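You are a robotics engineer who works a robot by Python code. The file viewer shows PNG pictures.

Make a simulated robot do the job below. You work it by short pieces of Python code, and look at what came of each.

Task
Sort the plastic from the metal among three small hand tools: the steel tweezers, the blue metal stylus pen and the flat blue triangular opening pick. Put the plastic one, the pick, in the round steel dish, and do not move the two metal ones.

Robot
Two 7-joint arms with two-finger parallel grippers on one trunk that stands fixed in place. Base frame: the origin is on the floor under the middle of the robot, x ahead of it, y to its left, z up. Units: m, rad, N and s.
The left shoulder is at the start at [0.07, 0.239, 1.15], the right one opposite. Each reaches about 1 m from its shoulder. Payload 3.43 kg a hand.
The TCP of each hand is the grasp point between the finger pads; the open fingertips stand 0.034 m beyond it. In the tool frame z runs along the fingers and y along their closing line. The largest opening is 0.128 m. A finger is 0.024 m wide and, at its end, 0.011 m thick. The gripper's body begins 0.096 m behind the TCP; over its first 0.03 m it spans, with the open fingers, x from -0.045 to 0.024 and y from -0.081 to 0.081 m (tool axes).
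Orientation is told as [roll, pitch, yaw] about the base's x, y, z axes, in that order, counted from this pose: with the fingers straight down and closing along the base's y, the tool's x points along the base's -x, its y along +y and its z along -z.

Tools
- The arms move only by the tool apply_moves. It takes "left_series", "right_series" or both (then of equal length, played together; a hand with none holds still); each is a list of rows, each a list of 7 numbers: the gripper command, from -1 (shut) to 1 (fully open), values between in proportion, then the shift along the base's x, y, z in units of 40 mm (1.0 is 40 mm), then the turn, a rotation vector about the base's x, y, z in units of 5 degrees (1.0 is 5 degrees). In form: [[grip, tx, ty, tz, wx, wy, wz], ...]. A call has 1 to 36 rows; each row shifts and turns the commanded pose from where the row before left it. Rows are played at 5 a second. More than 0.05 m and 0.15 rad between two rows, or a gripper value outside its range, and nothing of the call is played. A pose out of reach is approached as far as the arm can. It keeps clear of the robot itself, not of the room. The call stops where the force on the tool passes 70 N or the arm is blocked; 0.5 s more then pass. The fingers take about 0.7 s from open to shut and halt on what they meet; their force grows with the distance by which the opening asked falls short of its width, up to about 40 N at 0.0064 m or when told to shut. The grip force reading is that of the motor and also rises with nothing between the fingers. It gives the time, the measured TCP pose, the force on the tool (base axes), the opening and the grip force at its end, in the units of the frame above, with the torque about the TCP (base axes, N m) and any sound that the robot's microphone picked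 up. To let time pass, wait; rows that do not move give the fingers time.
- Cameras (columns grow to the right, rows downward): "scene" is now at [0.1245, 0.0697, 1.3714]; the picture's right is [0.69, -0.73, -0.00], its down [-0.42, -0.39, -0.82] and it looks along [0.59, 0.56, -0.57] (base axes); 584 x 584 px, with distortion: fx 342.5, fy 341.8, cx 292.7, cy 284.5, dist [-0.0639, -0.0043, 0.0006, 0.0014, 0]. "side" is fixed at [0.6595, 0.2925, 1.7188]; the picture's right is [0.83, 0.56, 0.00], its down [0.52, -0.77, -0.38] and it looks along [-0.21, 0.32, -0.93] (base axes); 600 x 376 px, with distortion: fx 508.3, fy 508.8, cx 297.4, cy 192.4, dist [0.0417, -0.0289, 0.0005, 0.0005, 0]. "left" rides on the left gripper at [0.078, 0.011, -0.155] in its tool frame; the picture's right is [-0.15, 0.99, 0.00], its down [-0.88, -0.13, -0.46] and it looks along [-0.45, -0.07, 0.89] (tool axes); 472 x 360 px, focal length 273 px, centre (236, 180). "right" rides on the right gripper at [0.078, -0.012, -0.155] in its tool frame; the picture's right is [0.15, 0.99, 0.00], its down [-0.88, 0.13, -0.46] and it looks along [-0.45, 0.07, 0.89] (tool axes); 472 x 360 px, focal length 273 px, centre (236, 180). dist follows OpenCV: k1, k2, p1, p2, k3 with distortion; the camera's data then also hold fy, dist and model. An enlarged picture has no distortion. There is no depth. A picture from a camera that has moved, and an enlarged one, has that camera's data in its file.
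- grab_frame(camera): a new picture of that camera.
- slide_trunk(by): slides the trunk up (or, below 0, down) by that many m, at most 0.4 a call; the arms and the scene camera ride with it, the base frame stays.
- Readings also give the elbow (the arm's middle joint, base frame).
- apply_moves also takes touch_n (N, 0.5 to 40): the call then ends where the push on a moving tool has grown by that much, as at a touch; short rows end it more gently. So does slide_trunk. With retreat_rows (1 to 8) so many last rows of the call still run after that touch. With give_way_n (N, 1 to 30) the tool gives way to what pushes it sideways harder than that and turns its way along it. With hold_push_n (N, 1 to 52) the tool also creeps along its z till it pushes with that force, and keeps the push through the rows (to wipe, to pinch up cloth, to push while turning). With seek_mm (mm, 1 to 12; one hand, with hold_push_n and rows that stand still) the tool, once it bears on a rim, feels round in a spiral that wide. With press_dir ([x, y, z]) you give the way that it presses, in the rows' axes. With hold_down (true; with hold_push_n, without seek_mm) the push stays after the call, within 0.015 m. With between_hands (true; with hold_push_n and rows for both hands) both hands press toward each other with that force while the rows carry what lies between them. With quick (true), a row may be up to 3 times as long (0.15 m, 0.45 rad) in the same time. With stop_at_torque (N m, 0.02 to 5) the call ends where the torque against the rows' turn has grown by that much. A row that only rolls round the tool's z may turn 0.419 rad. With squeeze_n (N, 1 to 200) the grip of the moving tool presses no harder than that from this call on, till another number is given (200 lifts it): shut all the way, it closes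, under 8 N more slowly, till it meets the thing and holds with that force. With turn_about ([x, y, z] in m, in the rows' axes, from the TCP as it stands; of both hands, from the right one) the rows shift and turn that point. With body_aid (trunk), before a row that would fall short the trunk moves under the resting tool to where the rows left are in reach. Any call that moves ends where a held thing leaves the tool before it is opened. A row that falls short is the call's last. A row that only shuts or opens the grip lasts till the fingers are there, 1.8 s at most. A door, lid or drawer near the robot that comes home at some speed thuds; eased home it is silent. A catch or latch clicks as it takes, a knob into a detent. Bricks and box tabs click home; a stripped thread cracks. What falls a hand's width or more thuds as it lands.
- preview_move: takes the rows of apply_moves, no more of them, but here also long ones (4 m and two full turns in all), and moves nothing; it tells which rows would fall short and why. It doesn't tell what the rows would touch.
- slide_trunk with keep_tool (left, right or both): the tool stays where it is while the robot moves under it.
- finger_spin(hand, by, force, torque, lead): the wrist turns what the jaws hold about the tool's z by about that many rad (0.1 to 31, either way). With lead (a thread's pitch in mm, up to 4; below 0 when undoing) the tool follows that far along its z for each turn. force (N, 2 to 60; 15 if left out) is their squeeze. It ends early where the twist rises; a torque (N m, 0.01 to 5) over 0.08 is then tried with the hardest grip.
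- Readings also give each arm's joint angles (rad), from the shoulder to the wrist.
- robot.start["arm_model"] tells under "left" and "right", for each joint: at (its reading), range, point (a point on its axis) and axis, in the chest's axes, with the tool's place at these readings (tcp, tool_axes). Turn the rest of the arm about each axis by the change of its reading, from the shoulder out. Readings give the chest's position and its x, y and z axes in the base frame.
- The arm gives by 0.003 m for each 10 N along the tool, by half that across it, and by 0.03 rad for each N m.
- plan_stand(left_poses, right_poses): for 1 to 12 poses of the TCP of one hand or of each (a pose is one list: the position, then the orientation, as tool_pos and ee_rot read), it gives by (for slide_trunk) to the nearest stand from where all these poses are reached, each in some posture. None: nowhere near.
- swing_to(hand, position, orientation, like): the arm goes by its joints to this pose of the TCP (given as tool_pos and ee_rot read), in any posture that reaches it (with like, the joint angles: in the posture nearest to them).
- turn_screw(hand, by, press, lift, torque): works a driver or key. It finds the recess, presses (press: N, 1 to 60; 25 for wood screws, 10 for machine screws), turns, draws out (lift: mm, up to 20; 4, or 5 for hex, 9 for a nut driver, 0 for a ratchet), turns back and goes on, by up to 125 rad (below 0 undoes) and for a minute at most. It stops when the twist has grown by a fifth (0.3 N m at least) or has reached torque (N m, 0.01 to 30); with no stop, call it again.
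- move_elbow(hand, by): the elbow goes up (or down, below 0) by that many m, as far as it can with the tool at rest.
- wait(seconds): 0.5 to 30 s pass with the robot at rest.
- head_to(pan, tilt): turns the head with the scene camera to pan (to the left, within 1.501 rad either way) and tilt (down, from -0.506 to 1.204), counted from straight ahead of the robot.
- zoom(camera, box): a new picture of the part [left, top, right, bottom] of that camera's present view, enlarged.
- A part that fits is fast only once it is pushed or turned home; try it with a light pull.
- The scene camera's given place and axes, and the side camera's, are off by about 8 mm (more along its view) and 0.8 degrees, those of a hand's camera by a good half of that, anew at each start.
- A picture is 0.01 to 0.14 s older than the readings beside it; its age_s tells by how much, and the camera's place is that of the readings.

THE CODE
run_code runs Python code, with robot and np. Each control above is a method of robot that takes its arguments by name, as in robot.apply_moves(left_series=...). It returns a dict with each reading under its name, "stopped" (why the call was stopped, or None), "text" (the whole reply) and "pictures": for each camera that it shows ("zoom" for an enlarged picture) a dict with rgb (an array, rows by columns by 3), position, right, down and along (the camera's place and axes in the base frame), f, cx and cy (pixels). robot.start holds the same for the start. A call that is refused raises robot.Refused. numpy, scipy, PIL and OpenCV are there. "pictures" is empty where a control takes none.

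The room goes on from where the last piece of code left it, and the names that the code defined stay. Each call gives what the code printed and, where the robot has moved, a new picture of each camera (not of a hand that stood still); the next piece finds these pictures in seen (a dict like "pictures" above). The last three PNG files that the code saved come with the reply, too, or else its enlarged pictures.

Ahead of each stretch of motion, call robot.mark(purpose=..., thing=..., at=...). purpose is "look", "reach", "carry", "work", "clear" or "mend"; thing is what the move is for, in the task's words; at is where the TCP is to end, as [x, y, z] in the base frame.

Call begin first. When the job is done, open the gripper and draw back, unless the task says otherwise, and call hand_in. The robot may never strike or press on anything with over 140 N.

Request:
begin()

```text
The code runs in /workdir/runs/start0.
t: 0.0
left_tool_pos: [0.3437, 0.494, 1.0014]
left_ee_rot: [-0.001, 0.001, 0.001]
left_wrist_force: [-0.4, -0.3, 0.3]
left_moment: [-0.01, 0.01, 0.0]
left_grip_width: 0.128
left_gripper_force: 0.1
left_joint angles: [0.44, 1.901, -0.38, 2.3, 1.845, -1.431, 0.578]
left_elbow: [0.0446, 0.6491, 1.2774]
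right_tool_pos: [0.5948, 0.0926, 1.0811]
right_ee_rot: [-0.002, 0.003, 0.002]
right_wrist_force: [0.7, 0.4, -0.7]
right_moment: [0.02, 0.01, -0.02]
right_grip_width: 0.1279
right_gripper_force: 0.1
right_joint angles: [1.96, 0.042, -1.686, 1.354, -1.173, 1.562, -1.854]
right_elbow: [0.4715, -0.2242, 1.3082]
trunk travel left (down, up): [-0.63, 0.31]
chest position: [0.0035, 0.0023, 1.1493]
chest axes: [[1.0, 0.0, -0.0031], [0.0, 1.0, -0.0023], [0.0031, 0.0023, 1.0]]
head pan, tilt: [0.759, 0.606]
at 0 s; pictures: scene, right, left, side
```

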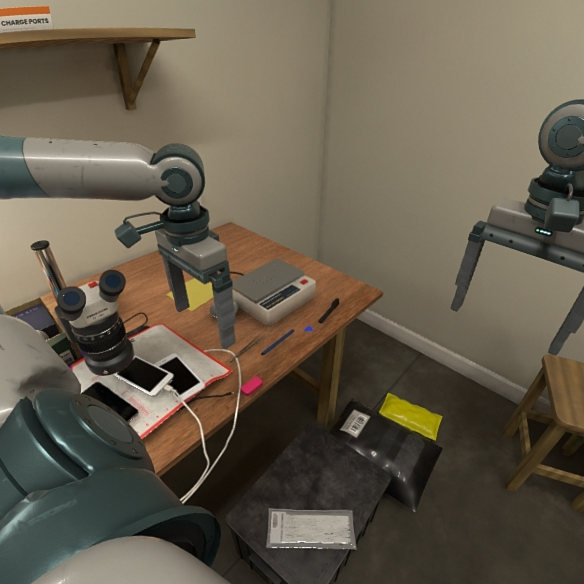

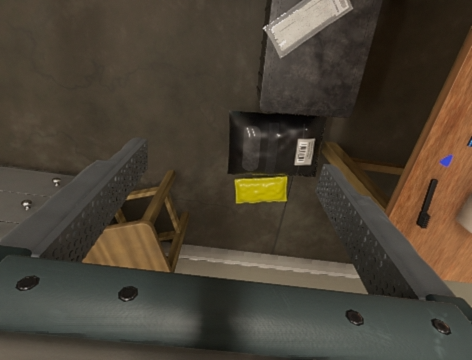

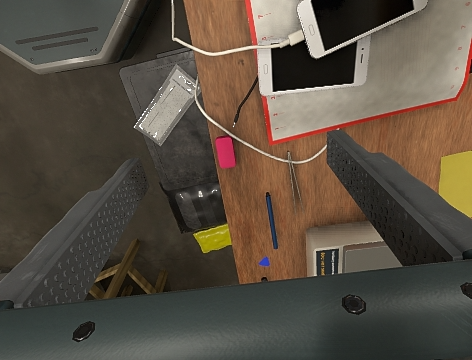

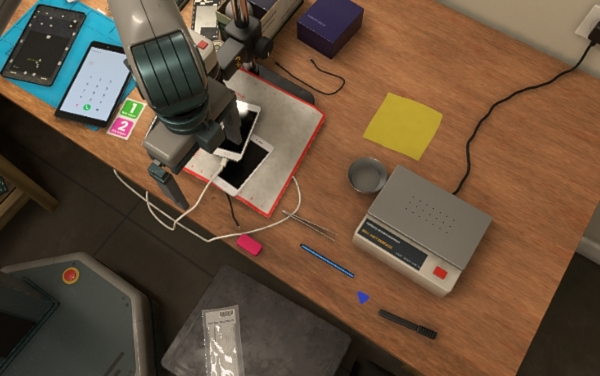

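```python
from PIL import Image
print(robot.start.keys())
for k,v in robot.start['pictures'].items():
    print(k,{a:(b if a!='rgb' else b.shape) for a,b in v.items()})
z1=robot.zoom(camera='side',box=[330,265,400,335])
z2=robot.zoom(camera='side',box=[325,135,410,220])
z3=robot.zoom(camera='scene',box=[270,290,350,370])
for z in (z1,z2,z3):
    print(z['text']); print({a:(b if a!='rgb' else b.shape) for a,b in z['pictures']['zoom'].items()})
```

```text
dict_keys(['stopped', 'text', 't', 'left_tool_pos', 'left_ee_rot', 'left_wrist_force', 'left_moment', 'left_grip_width', 'left_gripper_force', 'left_joint angles', 'left_elbow', 'right_tool_pos', 'right_ee_rot', 'right_wrist_force', 'right_moment', 'right_grip_width', 'right_gripper_force', 'right_joint angles', 'right_elbow', 'trunk travel left (down, up)', 'chest position', 'chest axes', 'head pan, tilt', 'pictures', 'arm_model'])
scene {'position': array([0.1245, 0.0697, 1.3714]), 'right': array([ 6.881e-01, -7.256e-01, -5.000e-04]), 'down': array([-0.4158, -0.3938, -0.8198]), 'along': array([ 0.5946,  0.5643, -0.5727]), 'f': 342.5, 'cx': 292.7, 'cy': 284.5, 'fy': 341.8, 'dist': array([-0.0639, -0.0043,  0.0006,  0.0014,  0.    ]), 'model': 'radial', 'age_s': 0.022, 'rgb': (584, 584, 3)}
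right {'position': array([0.5181, 0.0809, 1.235 ]), 'right': array([-0.1444,  0.9896, -0.    ]), 'down': array([0.8818, 0.1287, 0.4537]), 'along': array([ 0.4489,  0.0654, -0.8912]), 'f': 272.9, 'cx': 236.0, 'cy': 180.0, 'age_s': 0.036, 'rgb': (360, 472, 3)}
left {'position': array([0.2658, 0.5077, 1.1572]), 'right': array([ 0.1468,  0.9891, -0.0021]), 'down': array([ 0.8808, -0.1298,  0.4555]), 'along': array([ 0.4503, -0.0687, -0.8903]), 'f': 272.9, 'cx': 236.0, 'cy': 180.0, 'age_s': 0.02, 'rgb': (360, 472, 3)}
side {'position': array([0.6595, 0.2925, 1.7188]), 'right': array([0.8306, 0.5569, 0.    ]), 'down': array([ 0.5151, -0.7683, -0.38  ]), 'along': array([-0.2116,  0.3156, -0.925 ]), 'f': 508.3, 'cx': 297.4, 'cy': 192.4, 'fy': 508.8, 'dist': array([ 0.0417, -0.0289,  0.0005,  0.0005,  0.    ]), 'model': 'radial', 'age_s': 0.105, 'rgb': (376, 600, 3)}
5.41 times; it has an f, cx and cy of its own
{'position': array([0.6595, 0.2925, 1.7188]), 'right': array([0.8306, 0.5569, 0.    ]), 'down': array([ 0.5151, -0.7683, -0.38  ]), 'along': array([-0.2116,  0.3156, -0.925 ]), 'f': 2749.4, 'cx': -64.6, 'cy': -391.2, 'age_s': 0.105, 'rgb': (377, 600, 3)}
4.44 times; it has an f, cx and cy of its own
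{'position': array([0.6595, 0.2925, 1.7188]), 'right': array([0.8306, 0.5569, 0.    ]), 'down': array([ 0.5151, -0.7683, -0.38  ]), 'along': array([-0.2116,  0.3156, -0.925 ]), 'f': 2255.5, 'cx': -10.5, 'cy': 254.2, 'age_s': 0.105, 'rgb': (377, 600, 3)}
7.25 times; it has an f, cx and cy of its own
{'position': array([0.1245, 0.0697, 1.3714]), 'right': array([ 6.881e-01, -7.256e-01, -5.000e-04]), 'down': array([-0.4158, -0.3938, -0.8198]), 'along': array([ 0.5946,  0.5643, -0.5727]), 'f': 2481.7, 'cx': 166.4, 'cy': -40.3, 'age_s': 0.022, 'rgb': (584, 584, 3)}
at 0 s; pictures: 002_zoom.png, 003_zoom.png, 004_zoom.png
```

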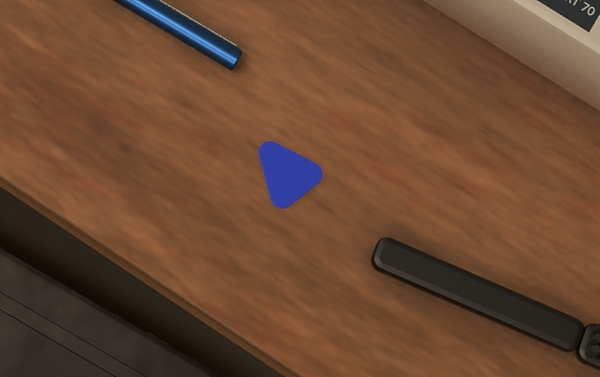

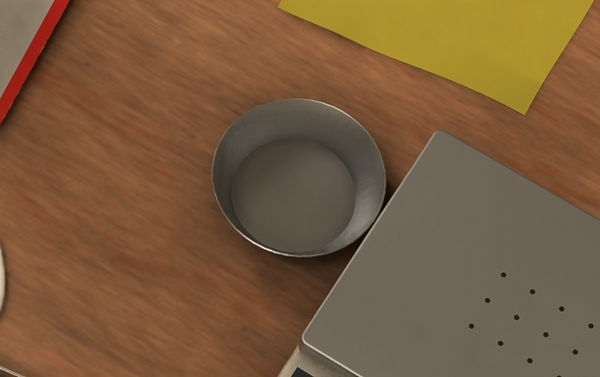

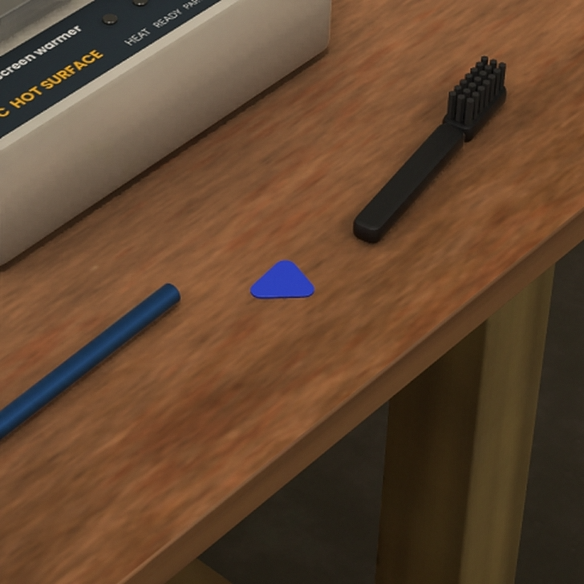

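```python
import cv2
z4=robot.zoom(camera='left',box=[235,235,295,285])
z5=robot.zoom(camera='right',box=[415,135,472,185])
Z={'side':z1['pictures']['zoom'],'scene':z3['pictures']['zoom'],'left':z4['pictures']['zoom'],'right':z5['pictures']['zoom']}
def ray(c,u,v):
    if 'dist' in c:
        K=np.array([[c['f'],0,c['cx']],[0,c.get('fy',c['f']),c['cy']],[0,0,1]])
        x,y=cv2.undistortPoints(np.array([[[u,v]]],float),K,np.array(c['dist']))[0,0]
    else:
        x=(u-c['cx'])/c['f'];y=(v-c['cy'])/c['f']
    d=x*np.array(c['right'])+y*np.array(c['down'])+np.array(c['along'])
    return np.array(c['position']),d/np.linalg.norm(d)
def onz(c,u,v,z):
    p,d=ray(c,u,v); return p+d*(z-p[2])/d[2]
def tri(rs):
    A=np.zeros((3,3));b=np.zeros(3)
    for p,d in rs:
        M=np.eye(3)-np.outer(d,d);A+=M;b+=M@p
    X=np.linalg.solve(A,b)
    return X,[np.linalg.norm(np.cross(X-p,d)) for p,d in rs]
def proj(c,X):
    d=np.array(X)-c['position']; z=d@c['along']
    return np.array([c['cx']+c['f']*(d@c['right'])/z,c['cy']+c['f']*(d@c['down'])/z])
def bluemask(c):
    im=c['rgb'].astype(int)
    m=((im[...,2]>im[...,0]+45)&(im[...,2]>im[...,1]+50)).astype(np.uint8)
    n,l,s,ce=cv2.connectedComponentsWithStats(m)
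    i=1+np.argmax(s[1:,4]); return (l==i).astype(np.uint8),ce[i]
R={}
for k,c in Z.items():
    m,ce=bluemask(c); print(k,ce,m.sum()); R[k]=ray(c,*ce)
print(tri(list(R.values())))
import itertools
for a,b in itertools.combinations(R,2): print(a,b,tri([R[a],R[b]]))
```

```text
side [286.77752381 173.50019048] 2625
scene [282.44141352 282.22194668] 1613
left [234.73788357 195.52308575] 3487
right [288.97983501 186.09463795] 4364
(array([0.65925331, 0.51091053, 0.74827816]), [np.float64(0.0031123304024711653), np.float64(0.007293480137302857), np.float64(0.00552415092594349), np.float64(0.004121952201423131)])
side scene (array([0.65966233, 0.51698989, 0.7368393 ]), [np.float64(0.00037016216005927177), np.float64(0.00037016216005959817)])
side left (array([0.65902456, 0.50930112, 0.7534928 ]), [np.float64(0.0035591588376655925), np.float64(0.0035591588376658054)])
side right (array([0.66146547, 0.51297891, 0.74956226]), [np.float64(0.0017951632935072964), np.float64(0.0017951632935071444)])
scene left (array([0.64766302, 0.50541113, 0.75750008]), [np.float64(0.004280028041441082), np.float64(0.004280028041441104)])
scene right (array([0.66755939, 0.5255234 , 0.73014949]), [np.float64(0.002936056018388432), np.float64(0.002936056018388303)])
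left right (array([0.66033411, 0.50688424, 0.75309968]), [np.float64(0.0020295756573101105), np.float64(0.0020295756573099795)])
at 0 s; pictures: 005_zoom.png, 006_zoom.png
```

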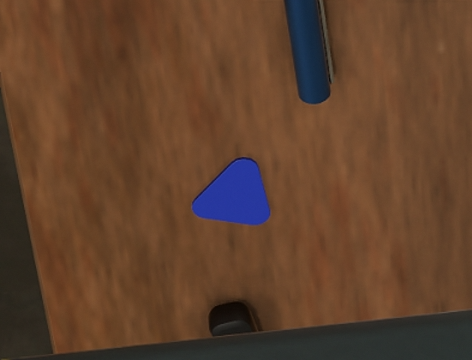

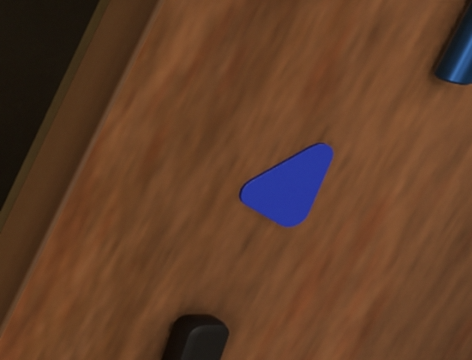

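```python
def outline(c,z):
    m,ce=bluemask(c)
    cs,_=cv2.findContours(m,cv2.RETR_EXTERNAL,cv2.CHAIN_APPROX_NONE)
    return np.array([onz(c,u,v,z)[:2] for u,v in cs[0][:,0,:]]),onz(c,*ce,z)
def describe(c,z):
    P,C=outline(c,z)
    a,T=cv2.minEnclosingTriangle(((P-C[:2])*1000).astype(np.float32).reshape(-1,1,2))
    T=T.reshape(3,2)
    print(' centre',C.round(4),'tri',T.round(1).tolist())
    for i in range(3):
        e=T[(i+1)%3]-T[i]; n=np.array([e[1],-e[0]]);n/=np.linalg.norm(n)
        if n@T[i]<0:n=-n
        s=((P-C[:2])*1000)@n; t=((P-C[:2])*1000)@np.array([-n[1],n[0]])
        print('  edge normal',np.degrees(np.arctan2(n[1],n[0])).round(1),'len',np.linalg.norm(e).round(1),'extent',s.min().round(1),s.max().round(1),'apex lat',t[s<s.min()+0.5].mean().round(1),'lat',t.min().round(1),t.max().round(1))
    return P,C
for k,c in Z.items():
    print(k);describe(c,0.752)
c=Z['side']
print('stylus end',onz(c,238,60,0.755),'brush end',onz(c,378,250,0.755),'table edge',onz(c,0,185,0.75),onz(c,290,372,0.75))
c=Z['left']
print('stylus end',onz(c,314,100,0.755),'brush end',onz(c,228,305,0.755))
c=z2['pictures']['zoom']
for zz in (0.77,0.78,0.79):
    print('rim',zz,[onz(c,u,v,zz).round(4) for u,v in [(212,177),(386,177),(299,98),(299,257),(299,177)]])
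print('bottom',[onz(c,u,v,0.752).round(4) for u,v in [(231,196),(357,196),(294,139),(294,196)]])
z6=robot.zoom(camera='scene',box=[185,250,325,350])
z7=robot.zoom(camera='side',box=[270,130,510,350])
```

```text
side
 centre [0.6598 0.5132 0.752 ] tri [[-17.799999237060547, 6.099999904632568], [12.600000381469727, 9.300000190734863], [4.300000190734863, -15.0]]
  edge normal 96.0 len 30.6 extent -11.9 7.9 apex lat -1.5 lat -11.1 12.3
  edge normal -18.8 len 25.7 extent -13.3 8.9 apex lat -0.0 lat -10.5 10.5
  edge normal -133.6 len 30.6 extent -11.9 7.9 apex lat 1.9 lat -12.3 11.1
scene
 centre [0.6468 0.5067 0.752 ] tri [[12.600000381469727, 9.899999618530273], [4.599999904632568, -15.100000381469727], [-17.200000762939453, 5.599999904632568]]
  edge normal -17.9 len 26.3 extent -13.0 9.0 apex lat -0.0 lat -10.6 10.4
  edge normal -133.6 len 30.1 extent -12.1 7.8 apex lat 1.4 lat -12.0 11.0
  edge normal 98.1 len 30.2 extent -11.7 8.0 apex lat -1.2 lat -11.3 12.0
left
 centre [0.6589 0.5059 0.752 ] tri [[18.899999618530273, 10.100000381469727], [3.5, -14.600000381469727], [-18.200000762939453, 6.300000190734863]]
  edge normal -32.0 len 29.1 extent -13.4 10.7 apex lat -2.4 lat -9.4 11.9
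  edge normal -133.9 len 30.1 extent -12.3 8.1 apex lat 1.9 lat -12.7 11.6
  edge normal 95.9 len 37.3 extent -12.3 8.1 apex lat -1.8 lat -11.7 12.7
right
 centre [0.6623 0.5099 0.752 ] tri [[4.300000190734863, -15.399999618530273], [-18.100000381469727, 6.300000190734863], [13.100000381469727, 9.5]]
  edge normal -134.2 len 31.2 extent -12.3 8.1 apex lat 1.9 lat -12.3 11.4
  edge normal 95.8 len 31.3 extent -12.2 8.1 apex lat -1.9 lat -11.5 12.2
  edge normal -19.4 len 26.4 extent -13.2 9.2 apex lat -0.1 lat -10.6 10.8
stylus end [0.6246992  0.53732305 0.755     ] brush end [0.69966312 0.50745951 0.755     ] table edge [0.57836808 0.45418883 0.75      ] [0.69570575 0.45622999 0.75      ]
stylus end [0.62569038 0.52994227 0.755     ] brush end [0.69643877 0.50000236 0.755     ]
rim 0.77 [array([0.5063, 0.7053, 0.77  ]), array([0.5729, 0.75  , 0.77  ]), array([0.5188, 0.7626, 0.77  ]), array([0.5601, 0.6934, 0.77  ]), array([0.5396, 0.7277, 0.77  ])]
rim 0.78 [array([0.5079, 0.701 , 0.78  ]), array([0.5738, 0.7452, 0.78  ]), array([0.5203, 0.7576, 0.78  ]), array([0.5611, 0.6892, 0.78  ]), array([0.5409, 0.7231, 0.78  ])]
rim 0.79 [array([0.5095, 0.6966, 0.79  ]), array([0.5747, 0.7404, 0.79  ]), array([0.5217, 0.7526, 0.79  ]), array([0.5622, 0.685 , 0.79  ]), array([0.5421, 0.7185, 0.79  ])]
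bottom [array([0.5159, 0.7098, 0.752 ]), array([0.5649, 0.7427, 0.752 ]), array([0.5252, 0.7516, 0.752 ]), array([0.5404, 0.7263, 0.752 ])]
at 0 s; pictures: 007_zoom.png, 008_zoom.png
```

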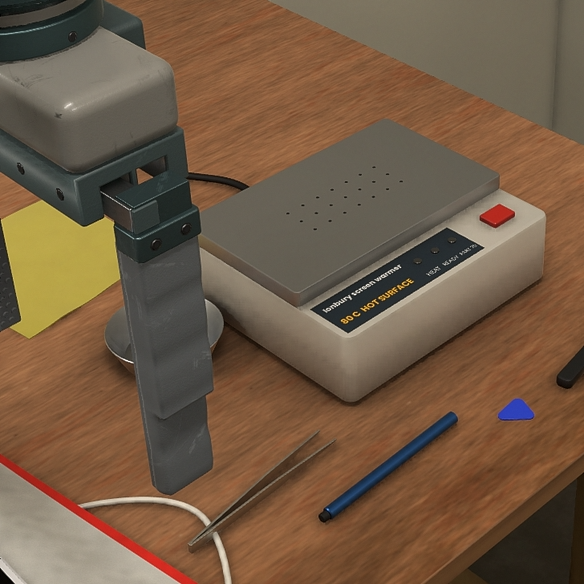

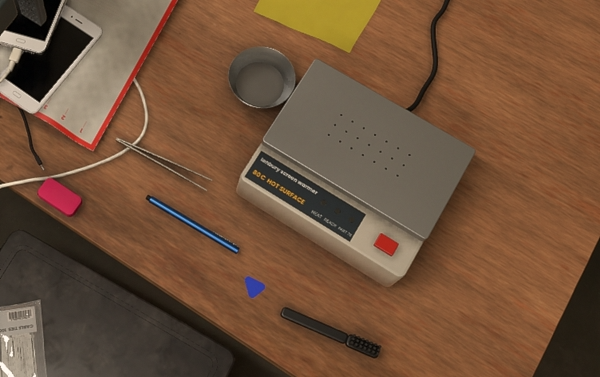

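```python
S=robot.start['pictures']
c6=z6['pictures']['zoom'];c7=z7['pictures']['zoom']
print('plate corner near-left',tri([ray(c6,297,294),ray(c7,263,143)]))
print('plate corner near-right',tri([ray(c6,499,173),ray(c7,425,238)]))
print('plate corner far-right',tri([ray(c6,386,119),ray(c7,474,150)]))
print('button',tri([ray(c6,497,213),ray(c7,386,243)]))
print('base front',onz(c7,392,286,0.75),onz(c7,238,197,0.75))
for nm,(u,v) in {'coltop':(40,245),'eye1':(71,298),'eye2':(112,282)}.items():
    print(nm,[onz(S['scene'],u,v,z).round(3) for z in (1.0,1.05,1.1,1.15)])
print('col base',onz(S['side'],250,66,0.77))
print('scope head',tri([ray(S['scene'],93,285),ray(S['side'],202,45)]))
print(robot.start['arm_model']['left'])
def rowsto(p0,p1,n,g,dyaw=0):
    d=(np.array(p1)-np.array(p0))/n/0.04
    return [[g,*d,0,0,dyaw/n/5] for _ in range(n)]
p0=robot.start['left_tool_pos']
rows=rowsto(p0,[0.659,0.507,0.83],1,-0.3,6)+rowsto([0,0,0],[0,0,-0.045],1,-0.3)+rowsto([0,0,0],[0,0,0.1],1,-0.3)+rowsto([0.659,0.507,0],[0.54,0.718,0],1,-0.3)+rowsto([0,0,0],[0,0,-0.095],1,-0.3)
print(robot.preview_move(left_series=rows))
z8=robot.zoom(camera='scene',box=[430,220,584,374])
z9=robot.zoom(camera='left',box=[300,110,400,190])
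```

```text
plate corner near-left (array([0.5858663 , 0.6430691 , 0.80831139]), [np.float64(0.0012085212536078753), np.float64(0.00120852125360782)])
plate corner near-right (array([0.78421769, 0.64583269, 0.80824008]), [np.float64(0.0002626616257302138), np.float64(0.0002626616257305788)])
plate corner far-right (array([0.78485347, 0.7658841 , 0.80534539]), [np.float64(0.0003342802694967847), np.float64(0.0003342802694967214)])
button (array([0.75341673, 0.6205066 , 0.80004485]), [np.float64(0.00018123652462428546), np.float64(0.00018123652462478647)])
base front [0.78659355 0.59926492 0.75      ] [0.59188302 0.59158895 0.75      ]
coltop [array([0.214, 0.99 , 1.   ]), array([0.202, 0.866, 1.05 ]), array([0.19 , 0.742, 1.1  ]), array([0.178, 0.618, 1.15 ])]
eye1 [array([0.197, 0.704, 1.   ]), array([0.187, 0.618, 1.05 ]), array([0.177, 0.533, 1.1  ]), array([0.167, 0.448, 1.15 ])]
eye2 [array([0.273, 0.698, 1.   ]), array([0.253, 0.614, 1.05 ]), array([0.233, 0.529, 1.1  ]), array([0.213, 0.444, 1.15 ])]
col base [0.18377496 0.81120684 0.77      ]
scope head (array([0.23003859, 0.65339346, 1.03735647]), [np.float64(0.0014254166228313276), np.float64(0.0014254166228313914)])
{'at': [0.44052, 1.90084, -0.38066, 2.30069, 1.84516, -1.43187, 0.57823], 'range': [[-1.15192, 2.96706], [-0.40143, 2.56563], [-2.56563, 2.56563], [0.03491, 2.51327], [-2.86234, 2.86234], [-2.00713, 2.00713], [-3.00197, 3.00197]], 'point': [[0.0664, 0.1607, 0.0009], [0.0664, 0.2368, 0.0011], [0.0485, 0.3583, 0.039], [0.0391, 0.6458, 0.1301], [0.1467, 0.6131, 0.1244], [0.3367, 0.4894, 0.0932], [0.337, 0.4896, 0.0382]], 'axis': [[0.0, -1.0, -0.0023], [0.9032, -0.001, 0.4293], [0.1391, -0.9454, -0.2949], [0.0414, 0.303, -0.9521], [-0.8301, 0.5407, 0.136], [-0.5464, -0.8375, -0.0058], [-0.0053, -0.0035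, 1.0]], 'slides': [False, False, False, False, False, False, False], 'tcp': [0.3379, 0.4902, -0.1428], 'tool_axes': [[-1.0, -0.0001, -0.0053], [-0.0001, 1.0, 0.0035], [0.0053, 0.0035, -1.0]]}
{'stopped': None, 'text': 'every row is in reach', 'every row is in reach': '', 'pictures': {}}
at 0 s; pictures: scene, side, 010_zoom.png, 011_zoom.png
```

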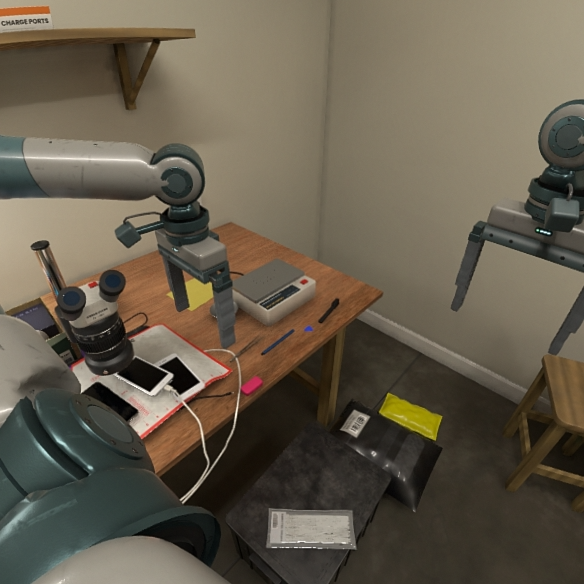

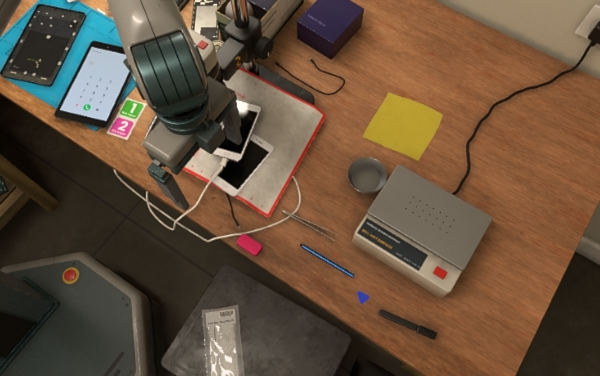

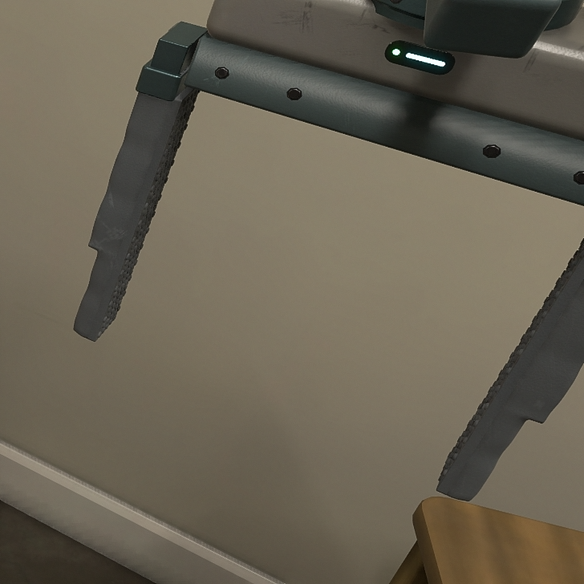

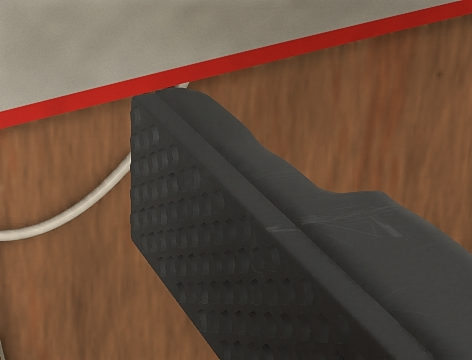

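```python
from scipy.spatial.transform import Rotation as Rot
def G(w): return w/0.064-1
def ease(n):
    t=np.arange(n+1)/n; return (1-np.cos(np.pi*t))/2
def path_rows(P,g,rv=(0,0,0)):
    P=np.array(P);n=len(P)-1;s=np.diff(ease(n))
    gs=g if hasattr(g,'__len__') else [g]*n
    return [[float(gs[i]),*map(float,(P[i+1]-P[i])/0.04),*map(float,np.degrees(np.array(rv))*s[i]/5)] for i in range(n)]
def line(p0,p1,n): return np.array(p0)+np.outer(ease(n),np.array(p1)-np.array(p0))
def rv_to(r0,r1): return (Rot.from_euler('xyz',r1)*Rot.from_euler('xyz',r0).inv()).as_rotvec()
def show(r):
    print({k:r[k] for k in r if k.startswith('left') or k in('stopped','t','chest position') or 'sound' in k})
YAW=np.radians(6)
tgt=[0.659,0.505,0.825]
robot.mark(purpose='reach',thing='blue triangular opening pick',at=tgt)
n=14
r=robot.apply_moves(left_series=path_rows(line(p0,tgt,n),np.linspace(1,G(0.04),n+1)[1:],rv_to(robot.start['left_ee_rot'],[0,0,YAW])))
show(r)
za=robot.zoom(camera='left',box=[170,110,300,210])
ca=za['pictures']['zoom']
m,ce=bluemask(ca)
R['left2']=ray(ca,*ce)
print(tri([R['left'],R['left2']]),tri([R['right'],R['left2']]),tri(list(R.values())))
for z in (0.748,0.752,0.756): describe(ca,z)
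```

```text
{'stopped': None, 't': 4.4, 'left_tool_pos': [0.6599, 0.5053, 0.827], 'left_ee_rot': [0.0, -0.004, 0.101], 'left_wrist_force': [-0.2, 1.1, -0.4], 'left_moment': [0.01, 0.03, -0.03], 'left_grip_width': 0.04, 'left_gripper_force': 0.1, 'left_joint angles': [-1.14, 2.384, 0.44, 1.326, 2.19, -0.911, 0.272], 'left_elbow': [0.375, 0.5236, 1.2583], "left joints allow a turn about the tool's z of": [3.142, -2.967], 'chest position': [0.0058, 0.0019, 1.149]}
(array([0.65290553, 0.50562402, 0.75820771]), [np.float64(0.0003226918997178462), np.float64(0.00032269189971798995)]) (array([0.65738678, 0.5053264 , 0.7559937 ]), [np.float64(0.003582601641042761), np.float64(0.0035826016410425263)]) (array([0.6577237 , 0.50898181, 0.75018031]), [np.float64(0.00498397920233402), np.float64(0.0074730374519984865), np.float64(0.0037266122276247648), np.float64(0.005021795761731045), np.float64(0.004384659956110726)])
 centre [0.6562 0.5051 0.748 ] tri [[13.800000190734863, 9.800000190734863], [4.900000095367432, -16.100000381469727], [-18.799999237060547, 6.5]]
  edge normal -18.9 len 27.4 extent -13.8 9.9 apex lat 0.0 lat -11.1 11.3
  edge normal -133.7 len 32.8 extent -12.9 8.3 apex lat 2.0 lat -13.0 12.1
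  edge normal 95.7 len 32.8 extent -12.9 8.4 apex lat -2.3 lat -12.2 12.9
 centre [0.6549 0.5052 0.752 ] tri [[4.800000190734863, -15.899999618530273], [-18.5, 6.400000095367432], [13.5, 9.600000381469727]]
  edge normal -133.7 len 32.3 extent -12.7 8.2 apex lat 2.0 lat -12.7 11.9
  edge normal 95.7 len 32.2 extent -12.7 8.2 apex lat -2.1 lat -12.0 12.7
  edge normal -18.9 len 27.0 extent -13.6 9.7 apex lat 0.0 lat -10.9 11.1
 centre [0.6536 0.5053 0.756 ] tri [[13.300000190734863, 9.5], [4.699999809265137, -15.600000381469727], [-18.200000762939453, 6.300000190734863]]
  edge normal -18.9 len 26.5 extent -13.3 9.5 apex lat 0.0 lat -10.7 10.9
  edge normal -133.7 len 31.7 extent -12.5 8.0 apex lat 1.9 lat -12.5 11.7
  edge normal 95.7 len 31.7 extent -12.4 8.1 apex lat -2.1 lat -11.8 12.5
at 4 s; pictures: scene, left, side, 014_zoom.png
```

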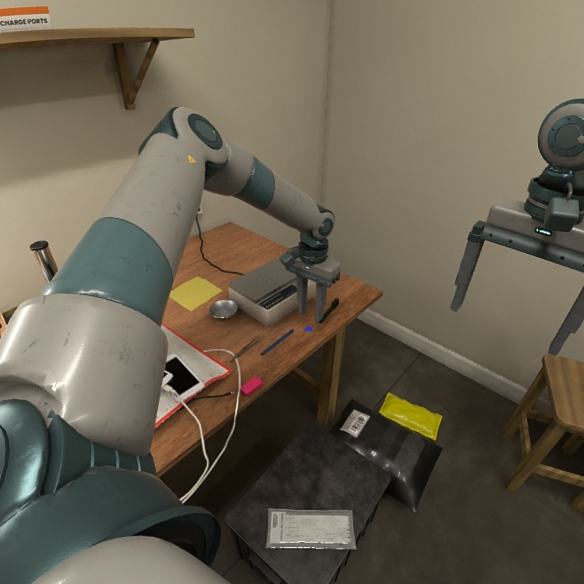

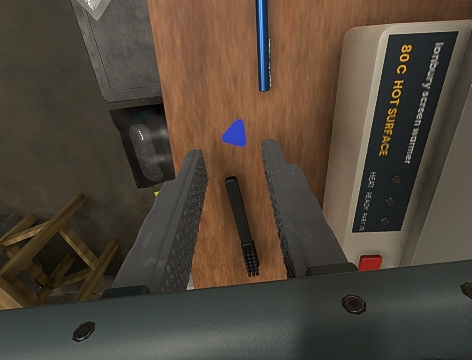

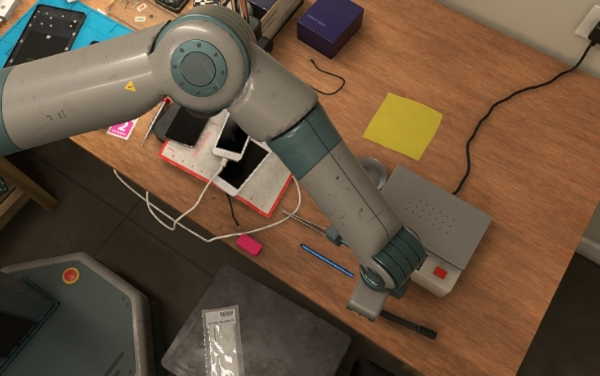

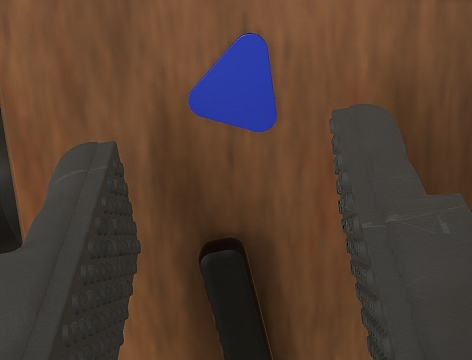

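```python
def toolR(r): return Rot.from_euler('xyz',r['left_ee_rot']).as_matrix()@np.diag([-1,1,-1])
Rt=toolR(r);pt=np.array(r['left_tool_pos'])
for sy in(-1,1):
    for sx in (1,-1):
        print(sy,sx,proj(ca,pt+Rt@[0.012*sx,0.02*sy,0.034]).round(1))
for uv in [(116,141),(139,243),(331,109),(338,205)]:
    print(uv,(Rt.T@(onz(ca,*uv,pt[2]-0.034)-pt)).round(4))
zb=robot.zoom(camera='scene',box=[280,290,345,355])
zc=robot.zoom(camera='scene',box=[195,280,255,340])
zd=robot.zoom(camera='right',box=[412,115,472,195])
cb=zb['pictures']['zoom']
for sy in(-1,1):
    for sx in (1,-1):
        print(sy,sx,proj(cb,pt+Rt@[0.012*sx,0.02*sy,0.034]).round(1),proj(cb,pt+Rt@[0.012*sx,0.031*sy,0.034]).round(1))
```

```text
-1 1 [133.6 131.1]
-1 -1 [155.3 235.6]
1 1 [328.8 103.9]
1 -1 [340.6 211.1]
(116, 141) [ 0.0104 -0.024   0.034 ]
(139, 243) [-0.0133 -0.0238  0.0341]
(331, 109) [0.0109 0.0203 0.034 ]
(338, 205) [-0.0105  0.0196  0.034 ]
-1 1 [324.5 272.4] [356.4 287.9]
-1 -1 [371.1 229.1] [402.8 244.1]
1 1 [211.8 217.5] [181.6 202.8]
1 -1 [259.3 176.1] [229.4 161.9]
at 4 s; pictures: 016_zoom.png, 017_zoom.png, 018_zoom.png
```

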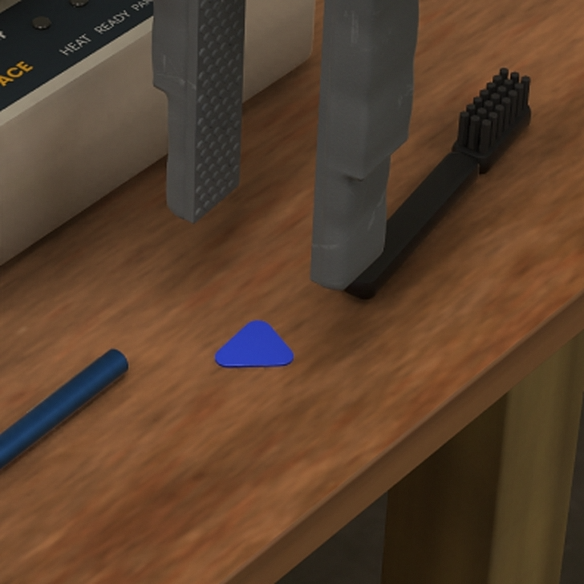

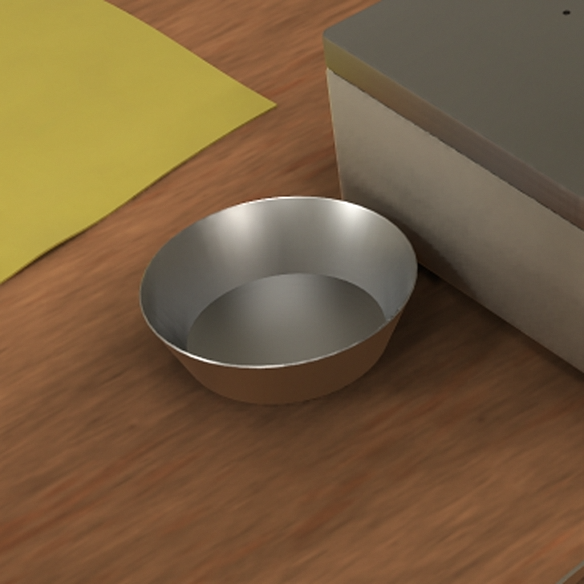

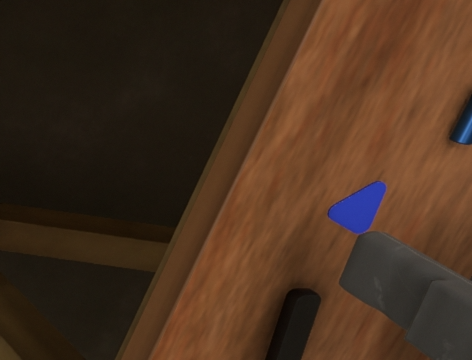

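```python
m,ceb=bluemask(cb);m,cea=bluemask(ca)
X,e=tri([ray(cb,ceb[0]+17,ceb[1]-5),ray(ca,cea[0]+8.5,cea[1]-4)])
print(X,e)
cc=zc['pictures']['zoom'];c2=z2['pictures']['zoom']
k=cc['f']/cb['f']
# side camera pixel offset from pick
off=(proj(Z['side'],X)-bluemask(Z['side'])[1])*c2['f']/Z['side']['f'];print(off)
print('rim centre',tri([ray(cc,279+17*k,281.5-5*k),ray(c2,299+off[0],177.5+off[1])]))
print('bottom',onz(c2,294+off[0],196+off[1],X[2]))
```

```text
[0.65524447 0.50725012 0.74810824] [np.float64(1.7963499806550497e-05), np.float64(1.796349980638691e-05)]
[-17.42871074   7.36254253]
rim centre (array([0.53544464, 0.71926448, 0.76938008]), [np.float64(0.0009150029378001198), np.float64(0.0009150029378001697)])
bottom [0.53504938 0.72020348 0.74810824]
at 4 s; pictures: none, as the robot has not moved
```

```python
pg=np.array([0.6565,0.5052,0.781])
robot.mark(purpose='reach',thing='blue triangular opening pick',at=pg.tolist())
p1=np.array([pg[0],pg[1],0.792])
rows=path_rows(np.linspace(pt,p1,9),G(0.04),rv_to(r['left_ee_rot'],[0,0,np.radians(5.8)]))
rows+=[[G(0.04),0,0,-0.002/0.04,0,0,0]]*2+[[G(0.04),0,0,-0.0008/0.04,0,0,0]]*17
r=robot.apply_moves(left_series=rows,touch_n=2.5)
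print(r['text'])
za=robot.zoom(camera='left',box=[180,120,290,204])
zb=robot.zoom(camera='scene',box=[280,300,340,360])
```

```text
t: 8.1
left_tool_pos: [0.6545, 0.5055, 0.7873]
left_ee_rot: [0.003, -0.008, 0.102]
left_wrist_force: [-0.1, -0.3, -0.3]
left_moment: [0.04, -0.03, 0.03]
left_grip_width: 0.04
left_gripper_force: 0.1
left_joint angles: [-1.147, 2.559, 0.119, 1.325, 2.59, -0.684, 0.047]
left_elbow: [0.414, 0.4711, 1.2678]
left hand out of reach, approached as far as the arm can: row 18 (row 18: joint 1, 2 at its end (1 is at the shoulder); short by 0.003 m and 0.0 rad)
right_tool_pos: [0.5946, 0.0925, 1.0811]
right_ee_rot: [-0.002, 0.003, 0.002]
right_wrist_force: [-0.7, 0.4, -0.4]
right_moment: [0.0, 0.0, 0.03]
right_grip_width: 0.1279
right_gripper_force: 0.0
right_joint angles: [1.962, 0.042, -1.684, 1.36, -1.171, 1.564, -1.848]
right_elbow: [0.467, -0.2261, 1.3118]
left joints allow a turn about the tool's z of: [2.967, -2.967]
trunk travel left (down, up): [-0.63, 0.31]
chest position: [0.0059, 0.0018, 1.1485]
chest axes: [[1.0, 0.0, -0.0047], [0.0, 1.0, -0.0018], [0.0047, 0.0018, 1.0]]
head pan, tilt: [0.759, 0.606]
at 8 s; pictures: scene, left, side, 020_zoom.png, 021_zoom.png
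```

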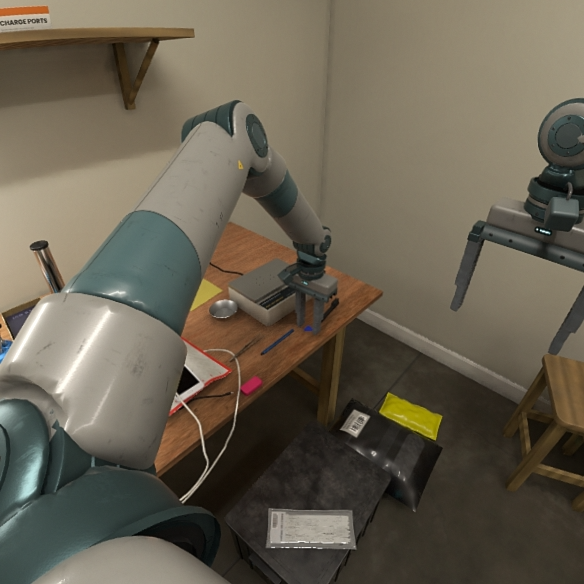

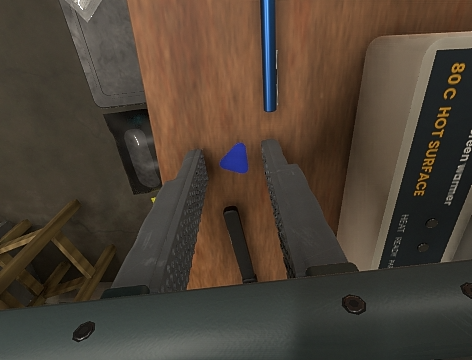

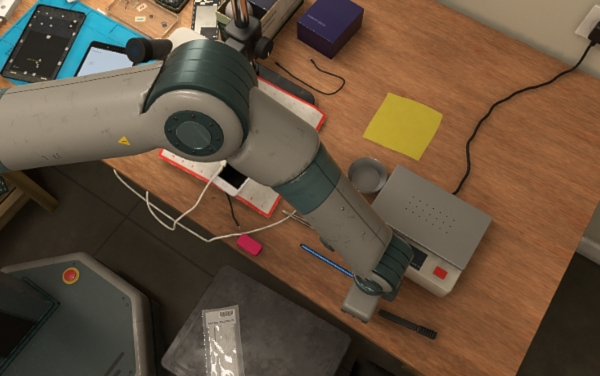

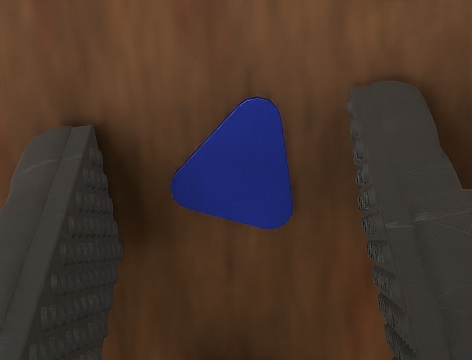

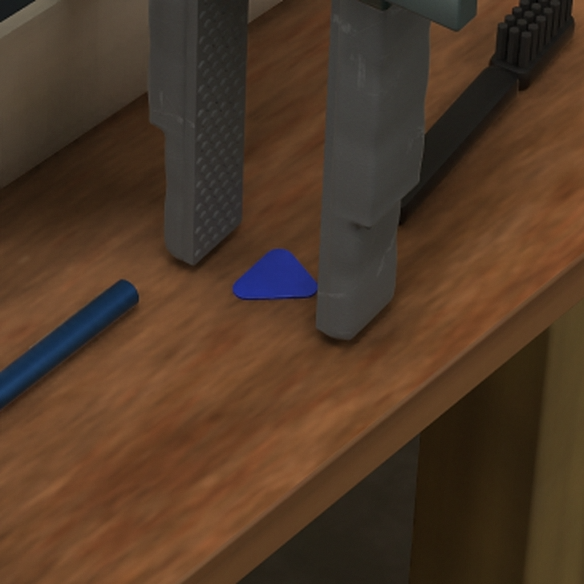

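```python
robot.mark(purpose='reach',thing='blue triangular opening pick',at=pg.tolist())
r=robot.slide_trunk(by=-0.045,keep_tool='left')
print(r['text'])
```

```text
t: 9.4
left_tool_pos: [0.6546, 0.5055, 0.7878]
left_ee_rot: [0.003, -0.008, 0.102]
left_wrist_force: [-0.1, -0.3, 0.9]
left_moment: [0.01, -0.02, -0.03]
left_grip_width: 0.04
left_gripper_force: 0.1
left_joint angles: [-1.052, 2.559, 0.098, 1.36, 2.587, -0.737, 0.052]
left_elbow: [0.3966, 0.4742, 1.2562]
right_tool_pos: [0.5949, 0.0914, 1.0365]
right_ee_rot: [-0.002, 0.003, 0.002]
right_wrist_force: [-0.7, -0.2, 0.3]
right_moment: [0.01, -0.02, 0.03]
right_grip_width: 0.1279
right_gripper_force: 0.1
right_joint angles: [1.962, 0.042, -1.686, 1.36, -1.171, 1.562, -1.848]
right_elbow: [0.4662, -0.226, 1.2657]
trunk travel left (down, up): [-0.585, 0.355]
chest position: [0.0056, 0.0026, 1.1054]
chest axes: [[1.0, 0.0, -0.0047], [0.0, 1.0, -0.0018], [0.0047, 0.0018, 1.0]]
head pan, tilt: [0.759, 0.606]
at 9 s; pictures: scene, right, side
```

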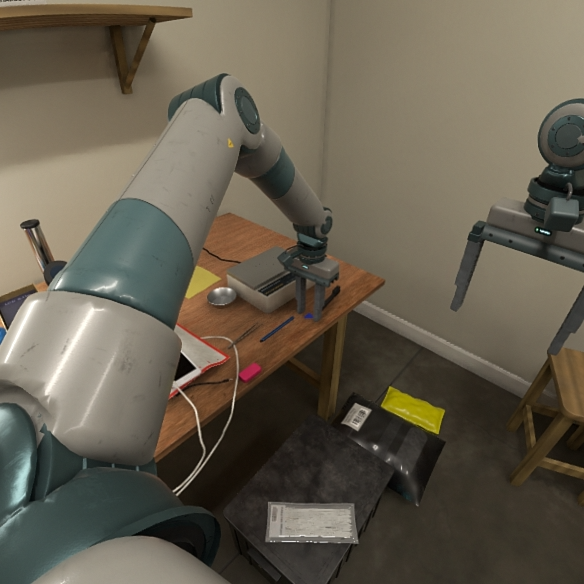

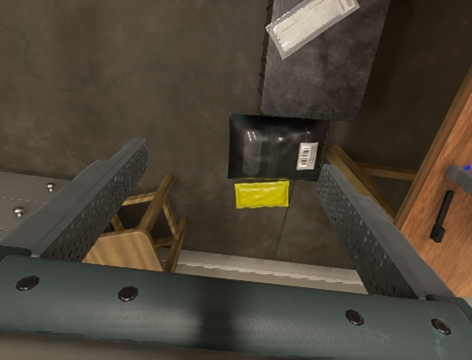

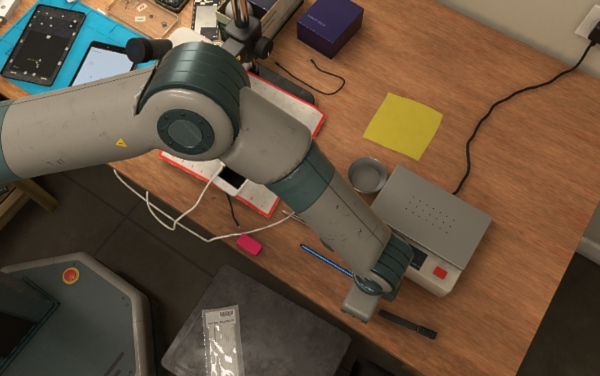

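```python
pt=np.array(r['left_tool_pos'])
rows=path_rows(np.linspace(pt,pt+[0.001,0,-0.0024],4),G(0.04),rv_to(r['left_ee_rot'],[0,0,0.102]))
rows+=[[G(0.04),0,0,-0.0008/0.04,0,0,0]]*12
pv=robot.preview_move(left_series=rows);print(pv['text'])
if 'every row is in reach' in pv['text']:
    r=robot.apply_moves(left_series=rows,touch_n=2.5)
    print(r['text'])
    za=robot.zoom(camera='left',box=[180,120,290,204])
    zb=robot.zoom(camera='scene',box=[280,285,340,345])
```

```text
every row is in reach
t: 11.3
left_tool_pos: [0.6548, 0.504, 0.7837]
left_ee_rot: [0.001, -0.003, 0.103]
left_wrist_force: [-0.5, 0.4, 1.7]
left_moment: [-0.03, 0.02, 0.01]
left_grip_width: 0.04
left_gripper_force: 0.0
left_joint angles: [-1.073, 2.496, 0.208, 1.349, 2.438, -0.792, 0.143]
left_elbow: [0.387, 0.4899, 1.2411]
right_tool_pos: [0.596, 0.093, 1.0353]
right_ee_rot: [-0.002, 0.003, 0.002]
right_wrist_force: [-0.4, 0.7, -0.1]
right_moment: [0.01, 0.01, 0.02]
right_grip_width: 0.1279
right_gripper_force: 0.1
right_joint angles: [1.962, 0.042, -1.684, 1.354, -1.171, 1.564, -1.852]
right_elbow: [0.4669, -0.2274, 1.2621]
left joints allow a turn about the tool's z of: [3.316, -2.967]
trunk travel left (down, up): [-0.584, 0.356]
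chest position: [0.0047, 0.001, 1.103]
chest axes: [[1.0, 0.0, -0.0045], [0.0, 1.0, -0.0016], [0.0045, 0.0016, 1.0]]
head pan, tilt: [0.759, 0.606]
stopped in row 7 (left hand): the force on the tool changed by as much as was asked; the commanded pose now lies on the row's line, as far along as the tool got
at 11 s; pictures: scene, left, side, 027_zoom.png, 028_zoom.png
```

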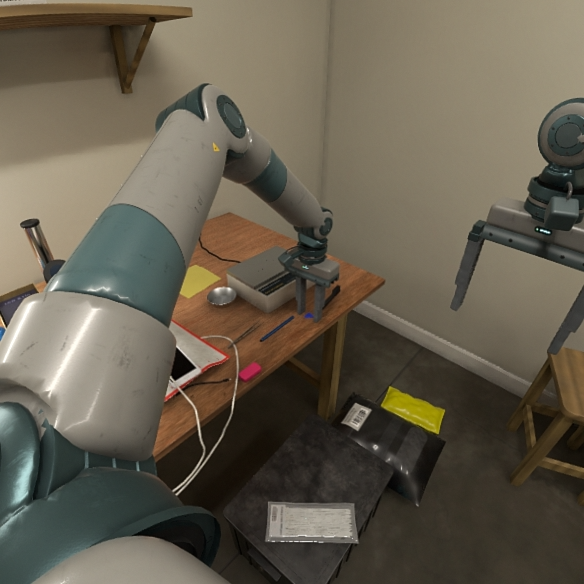

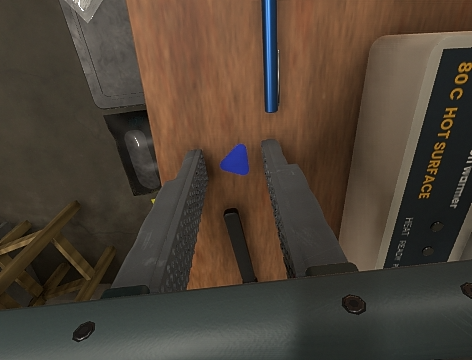

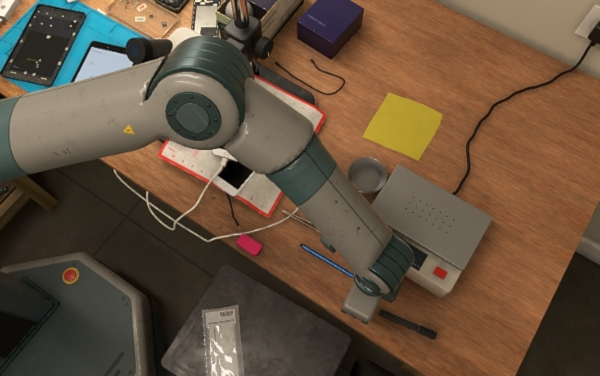

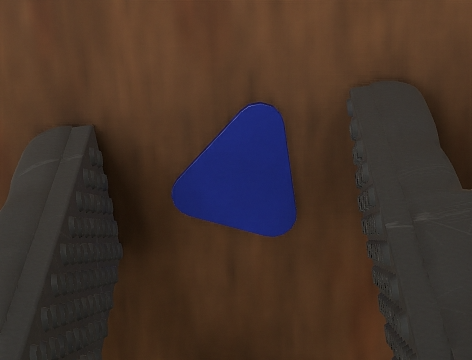

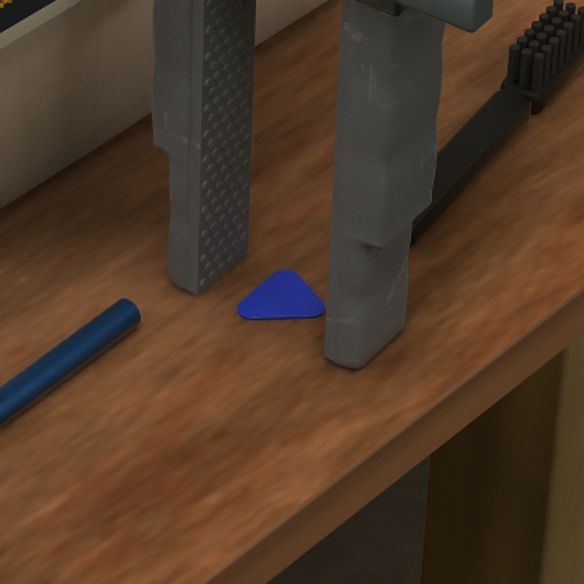

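```python
robot.mark(purpose='reach',thing='blue triangular opening pick',at=r['left_tool_pos'])
r=robot.apply_moves(left_series=[[-1,0,0,0,0,0,0]]*2,squeeze_n=7.5)
show(r)
za=robot.zoom(camera='left',box=[180,120,290,204])
zb=robot.zoom(camera='scene',box=[280,285,340,345])
```

```text
{'stopped': None, 't': 13.2, 'left_tool_pos': [0.6548, 0.5045, 0.7837], 'left_ee_rot': [-0.001, -0.001, 0.103], 'left_wrist_force': [-0.3, -0.6, 1.8], 'left_mean force': [0.04, -0.24, 1.6], 'left_moment': [0.04, 0.01, 0.04], 'left_grip_width': 0.0192, 'left_gripper_force': 8.7, 'left_joint angles': [-1.075, 2.494, 0.211, 1.342, 2.44, -0.799, 0.14], 'left_elbow': [0.3891, 0.494, 1.24], "left joints allow a turn about the tool's z of": [3.316, -2.967], 'chest position': [0.0047, 0.0012, 1.103]}
at 13 s; pictures: scene, left, side, 031_zoom.png, 032_zoom.png
```

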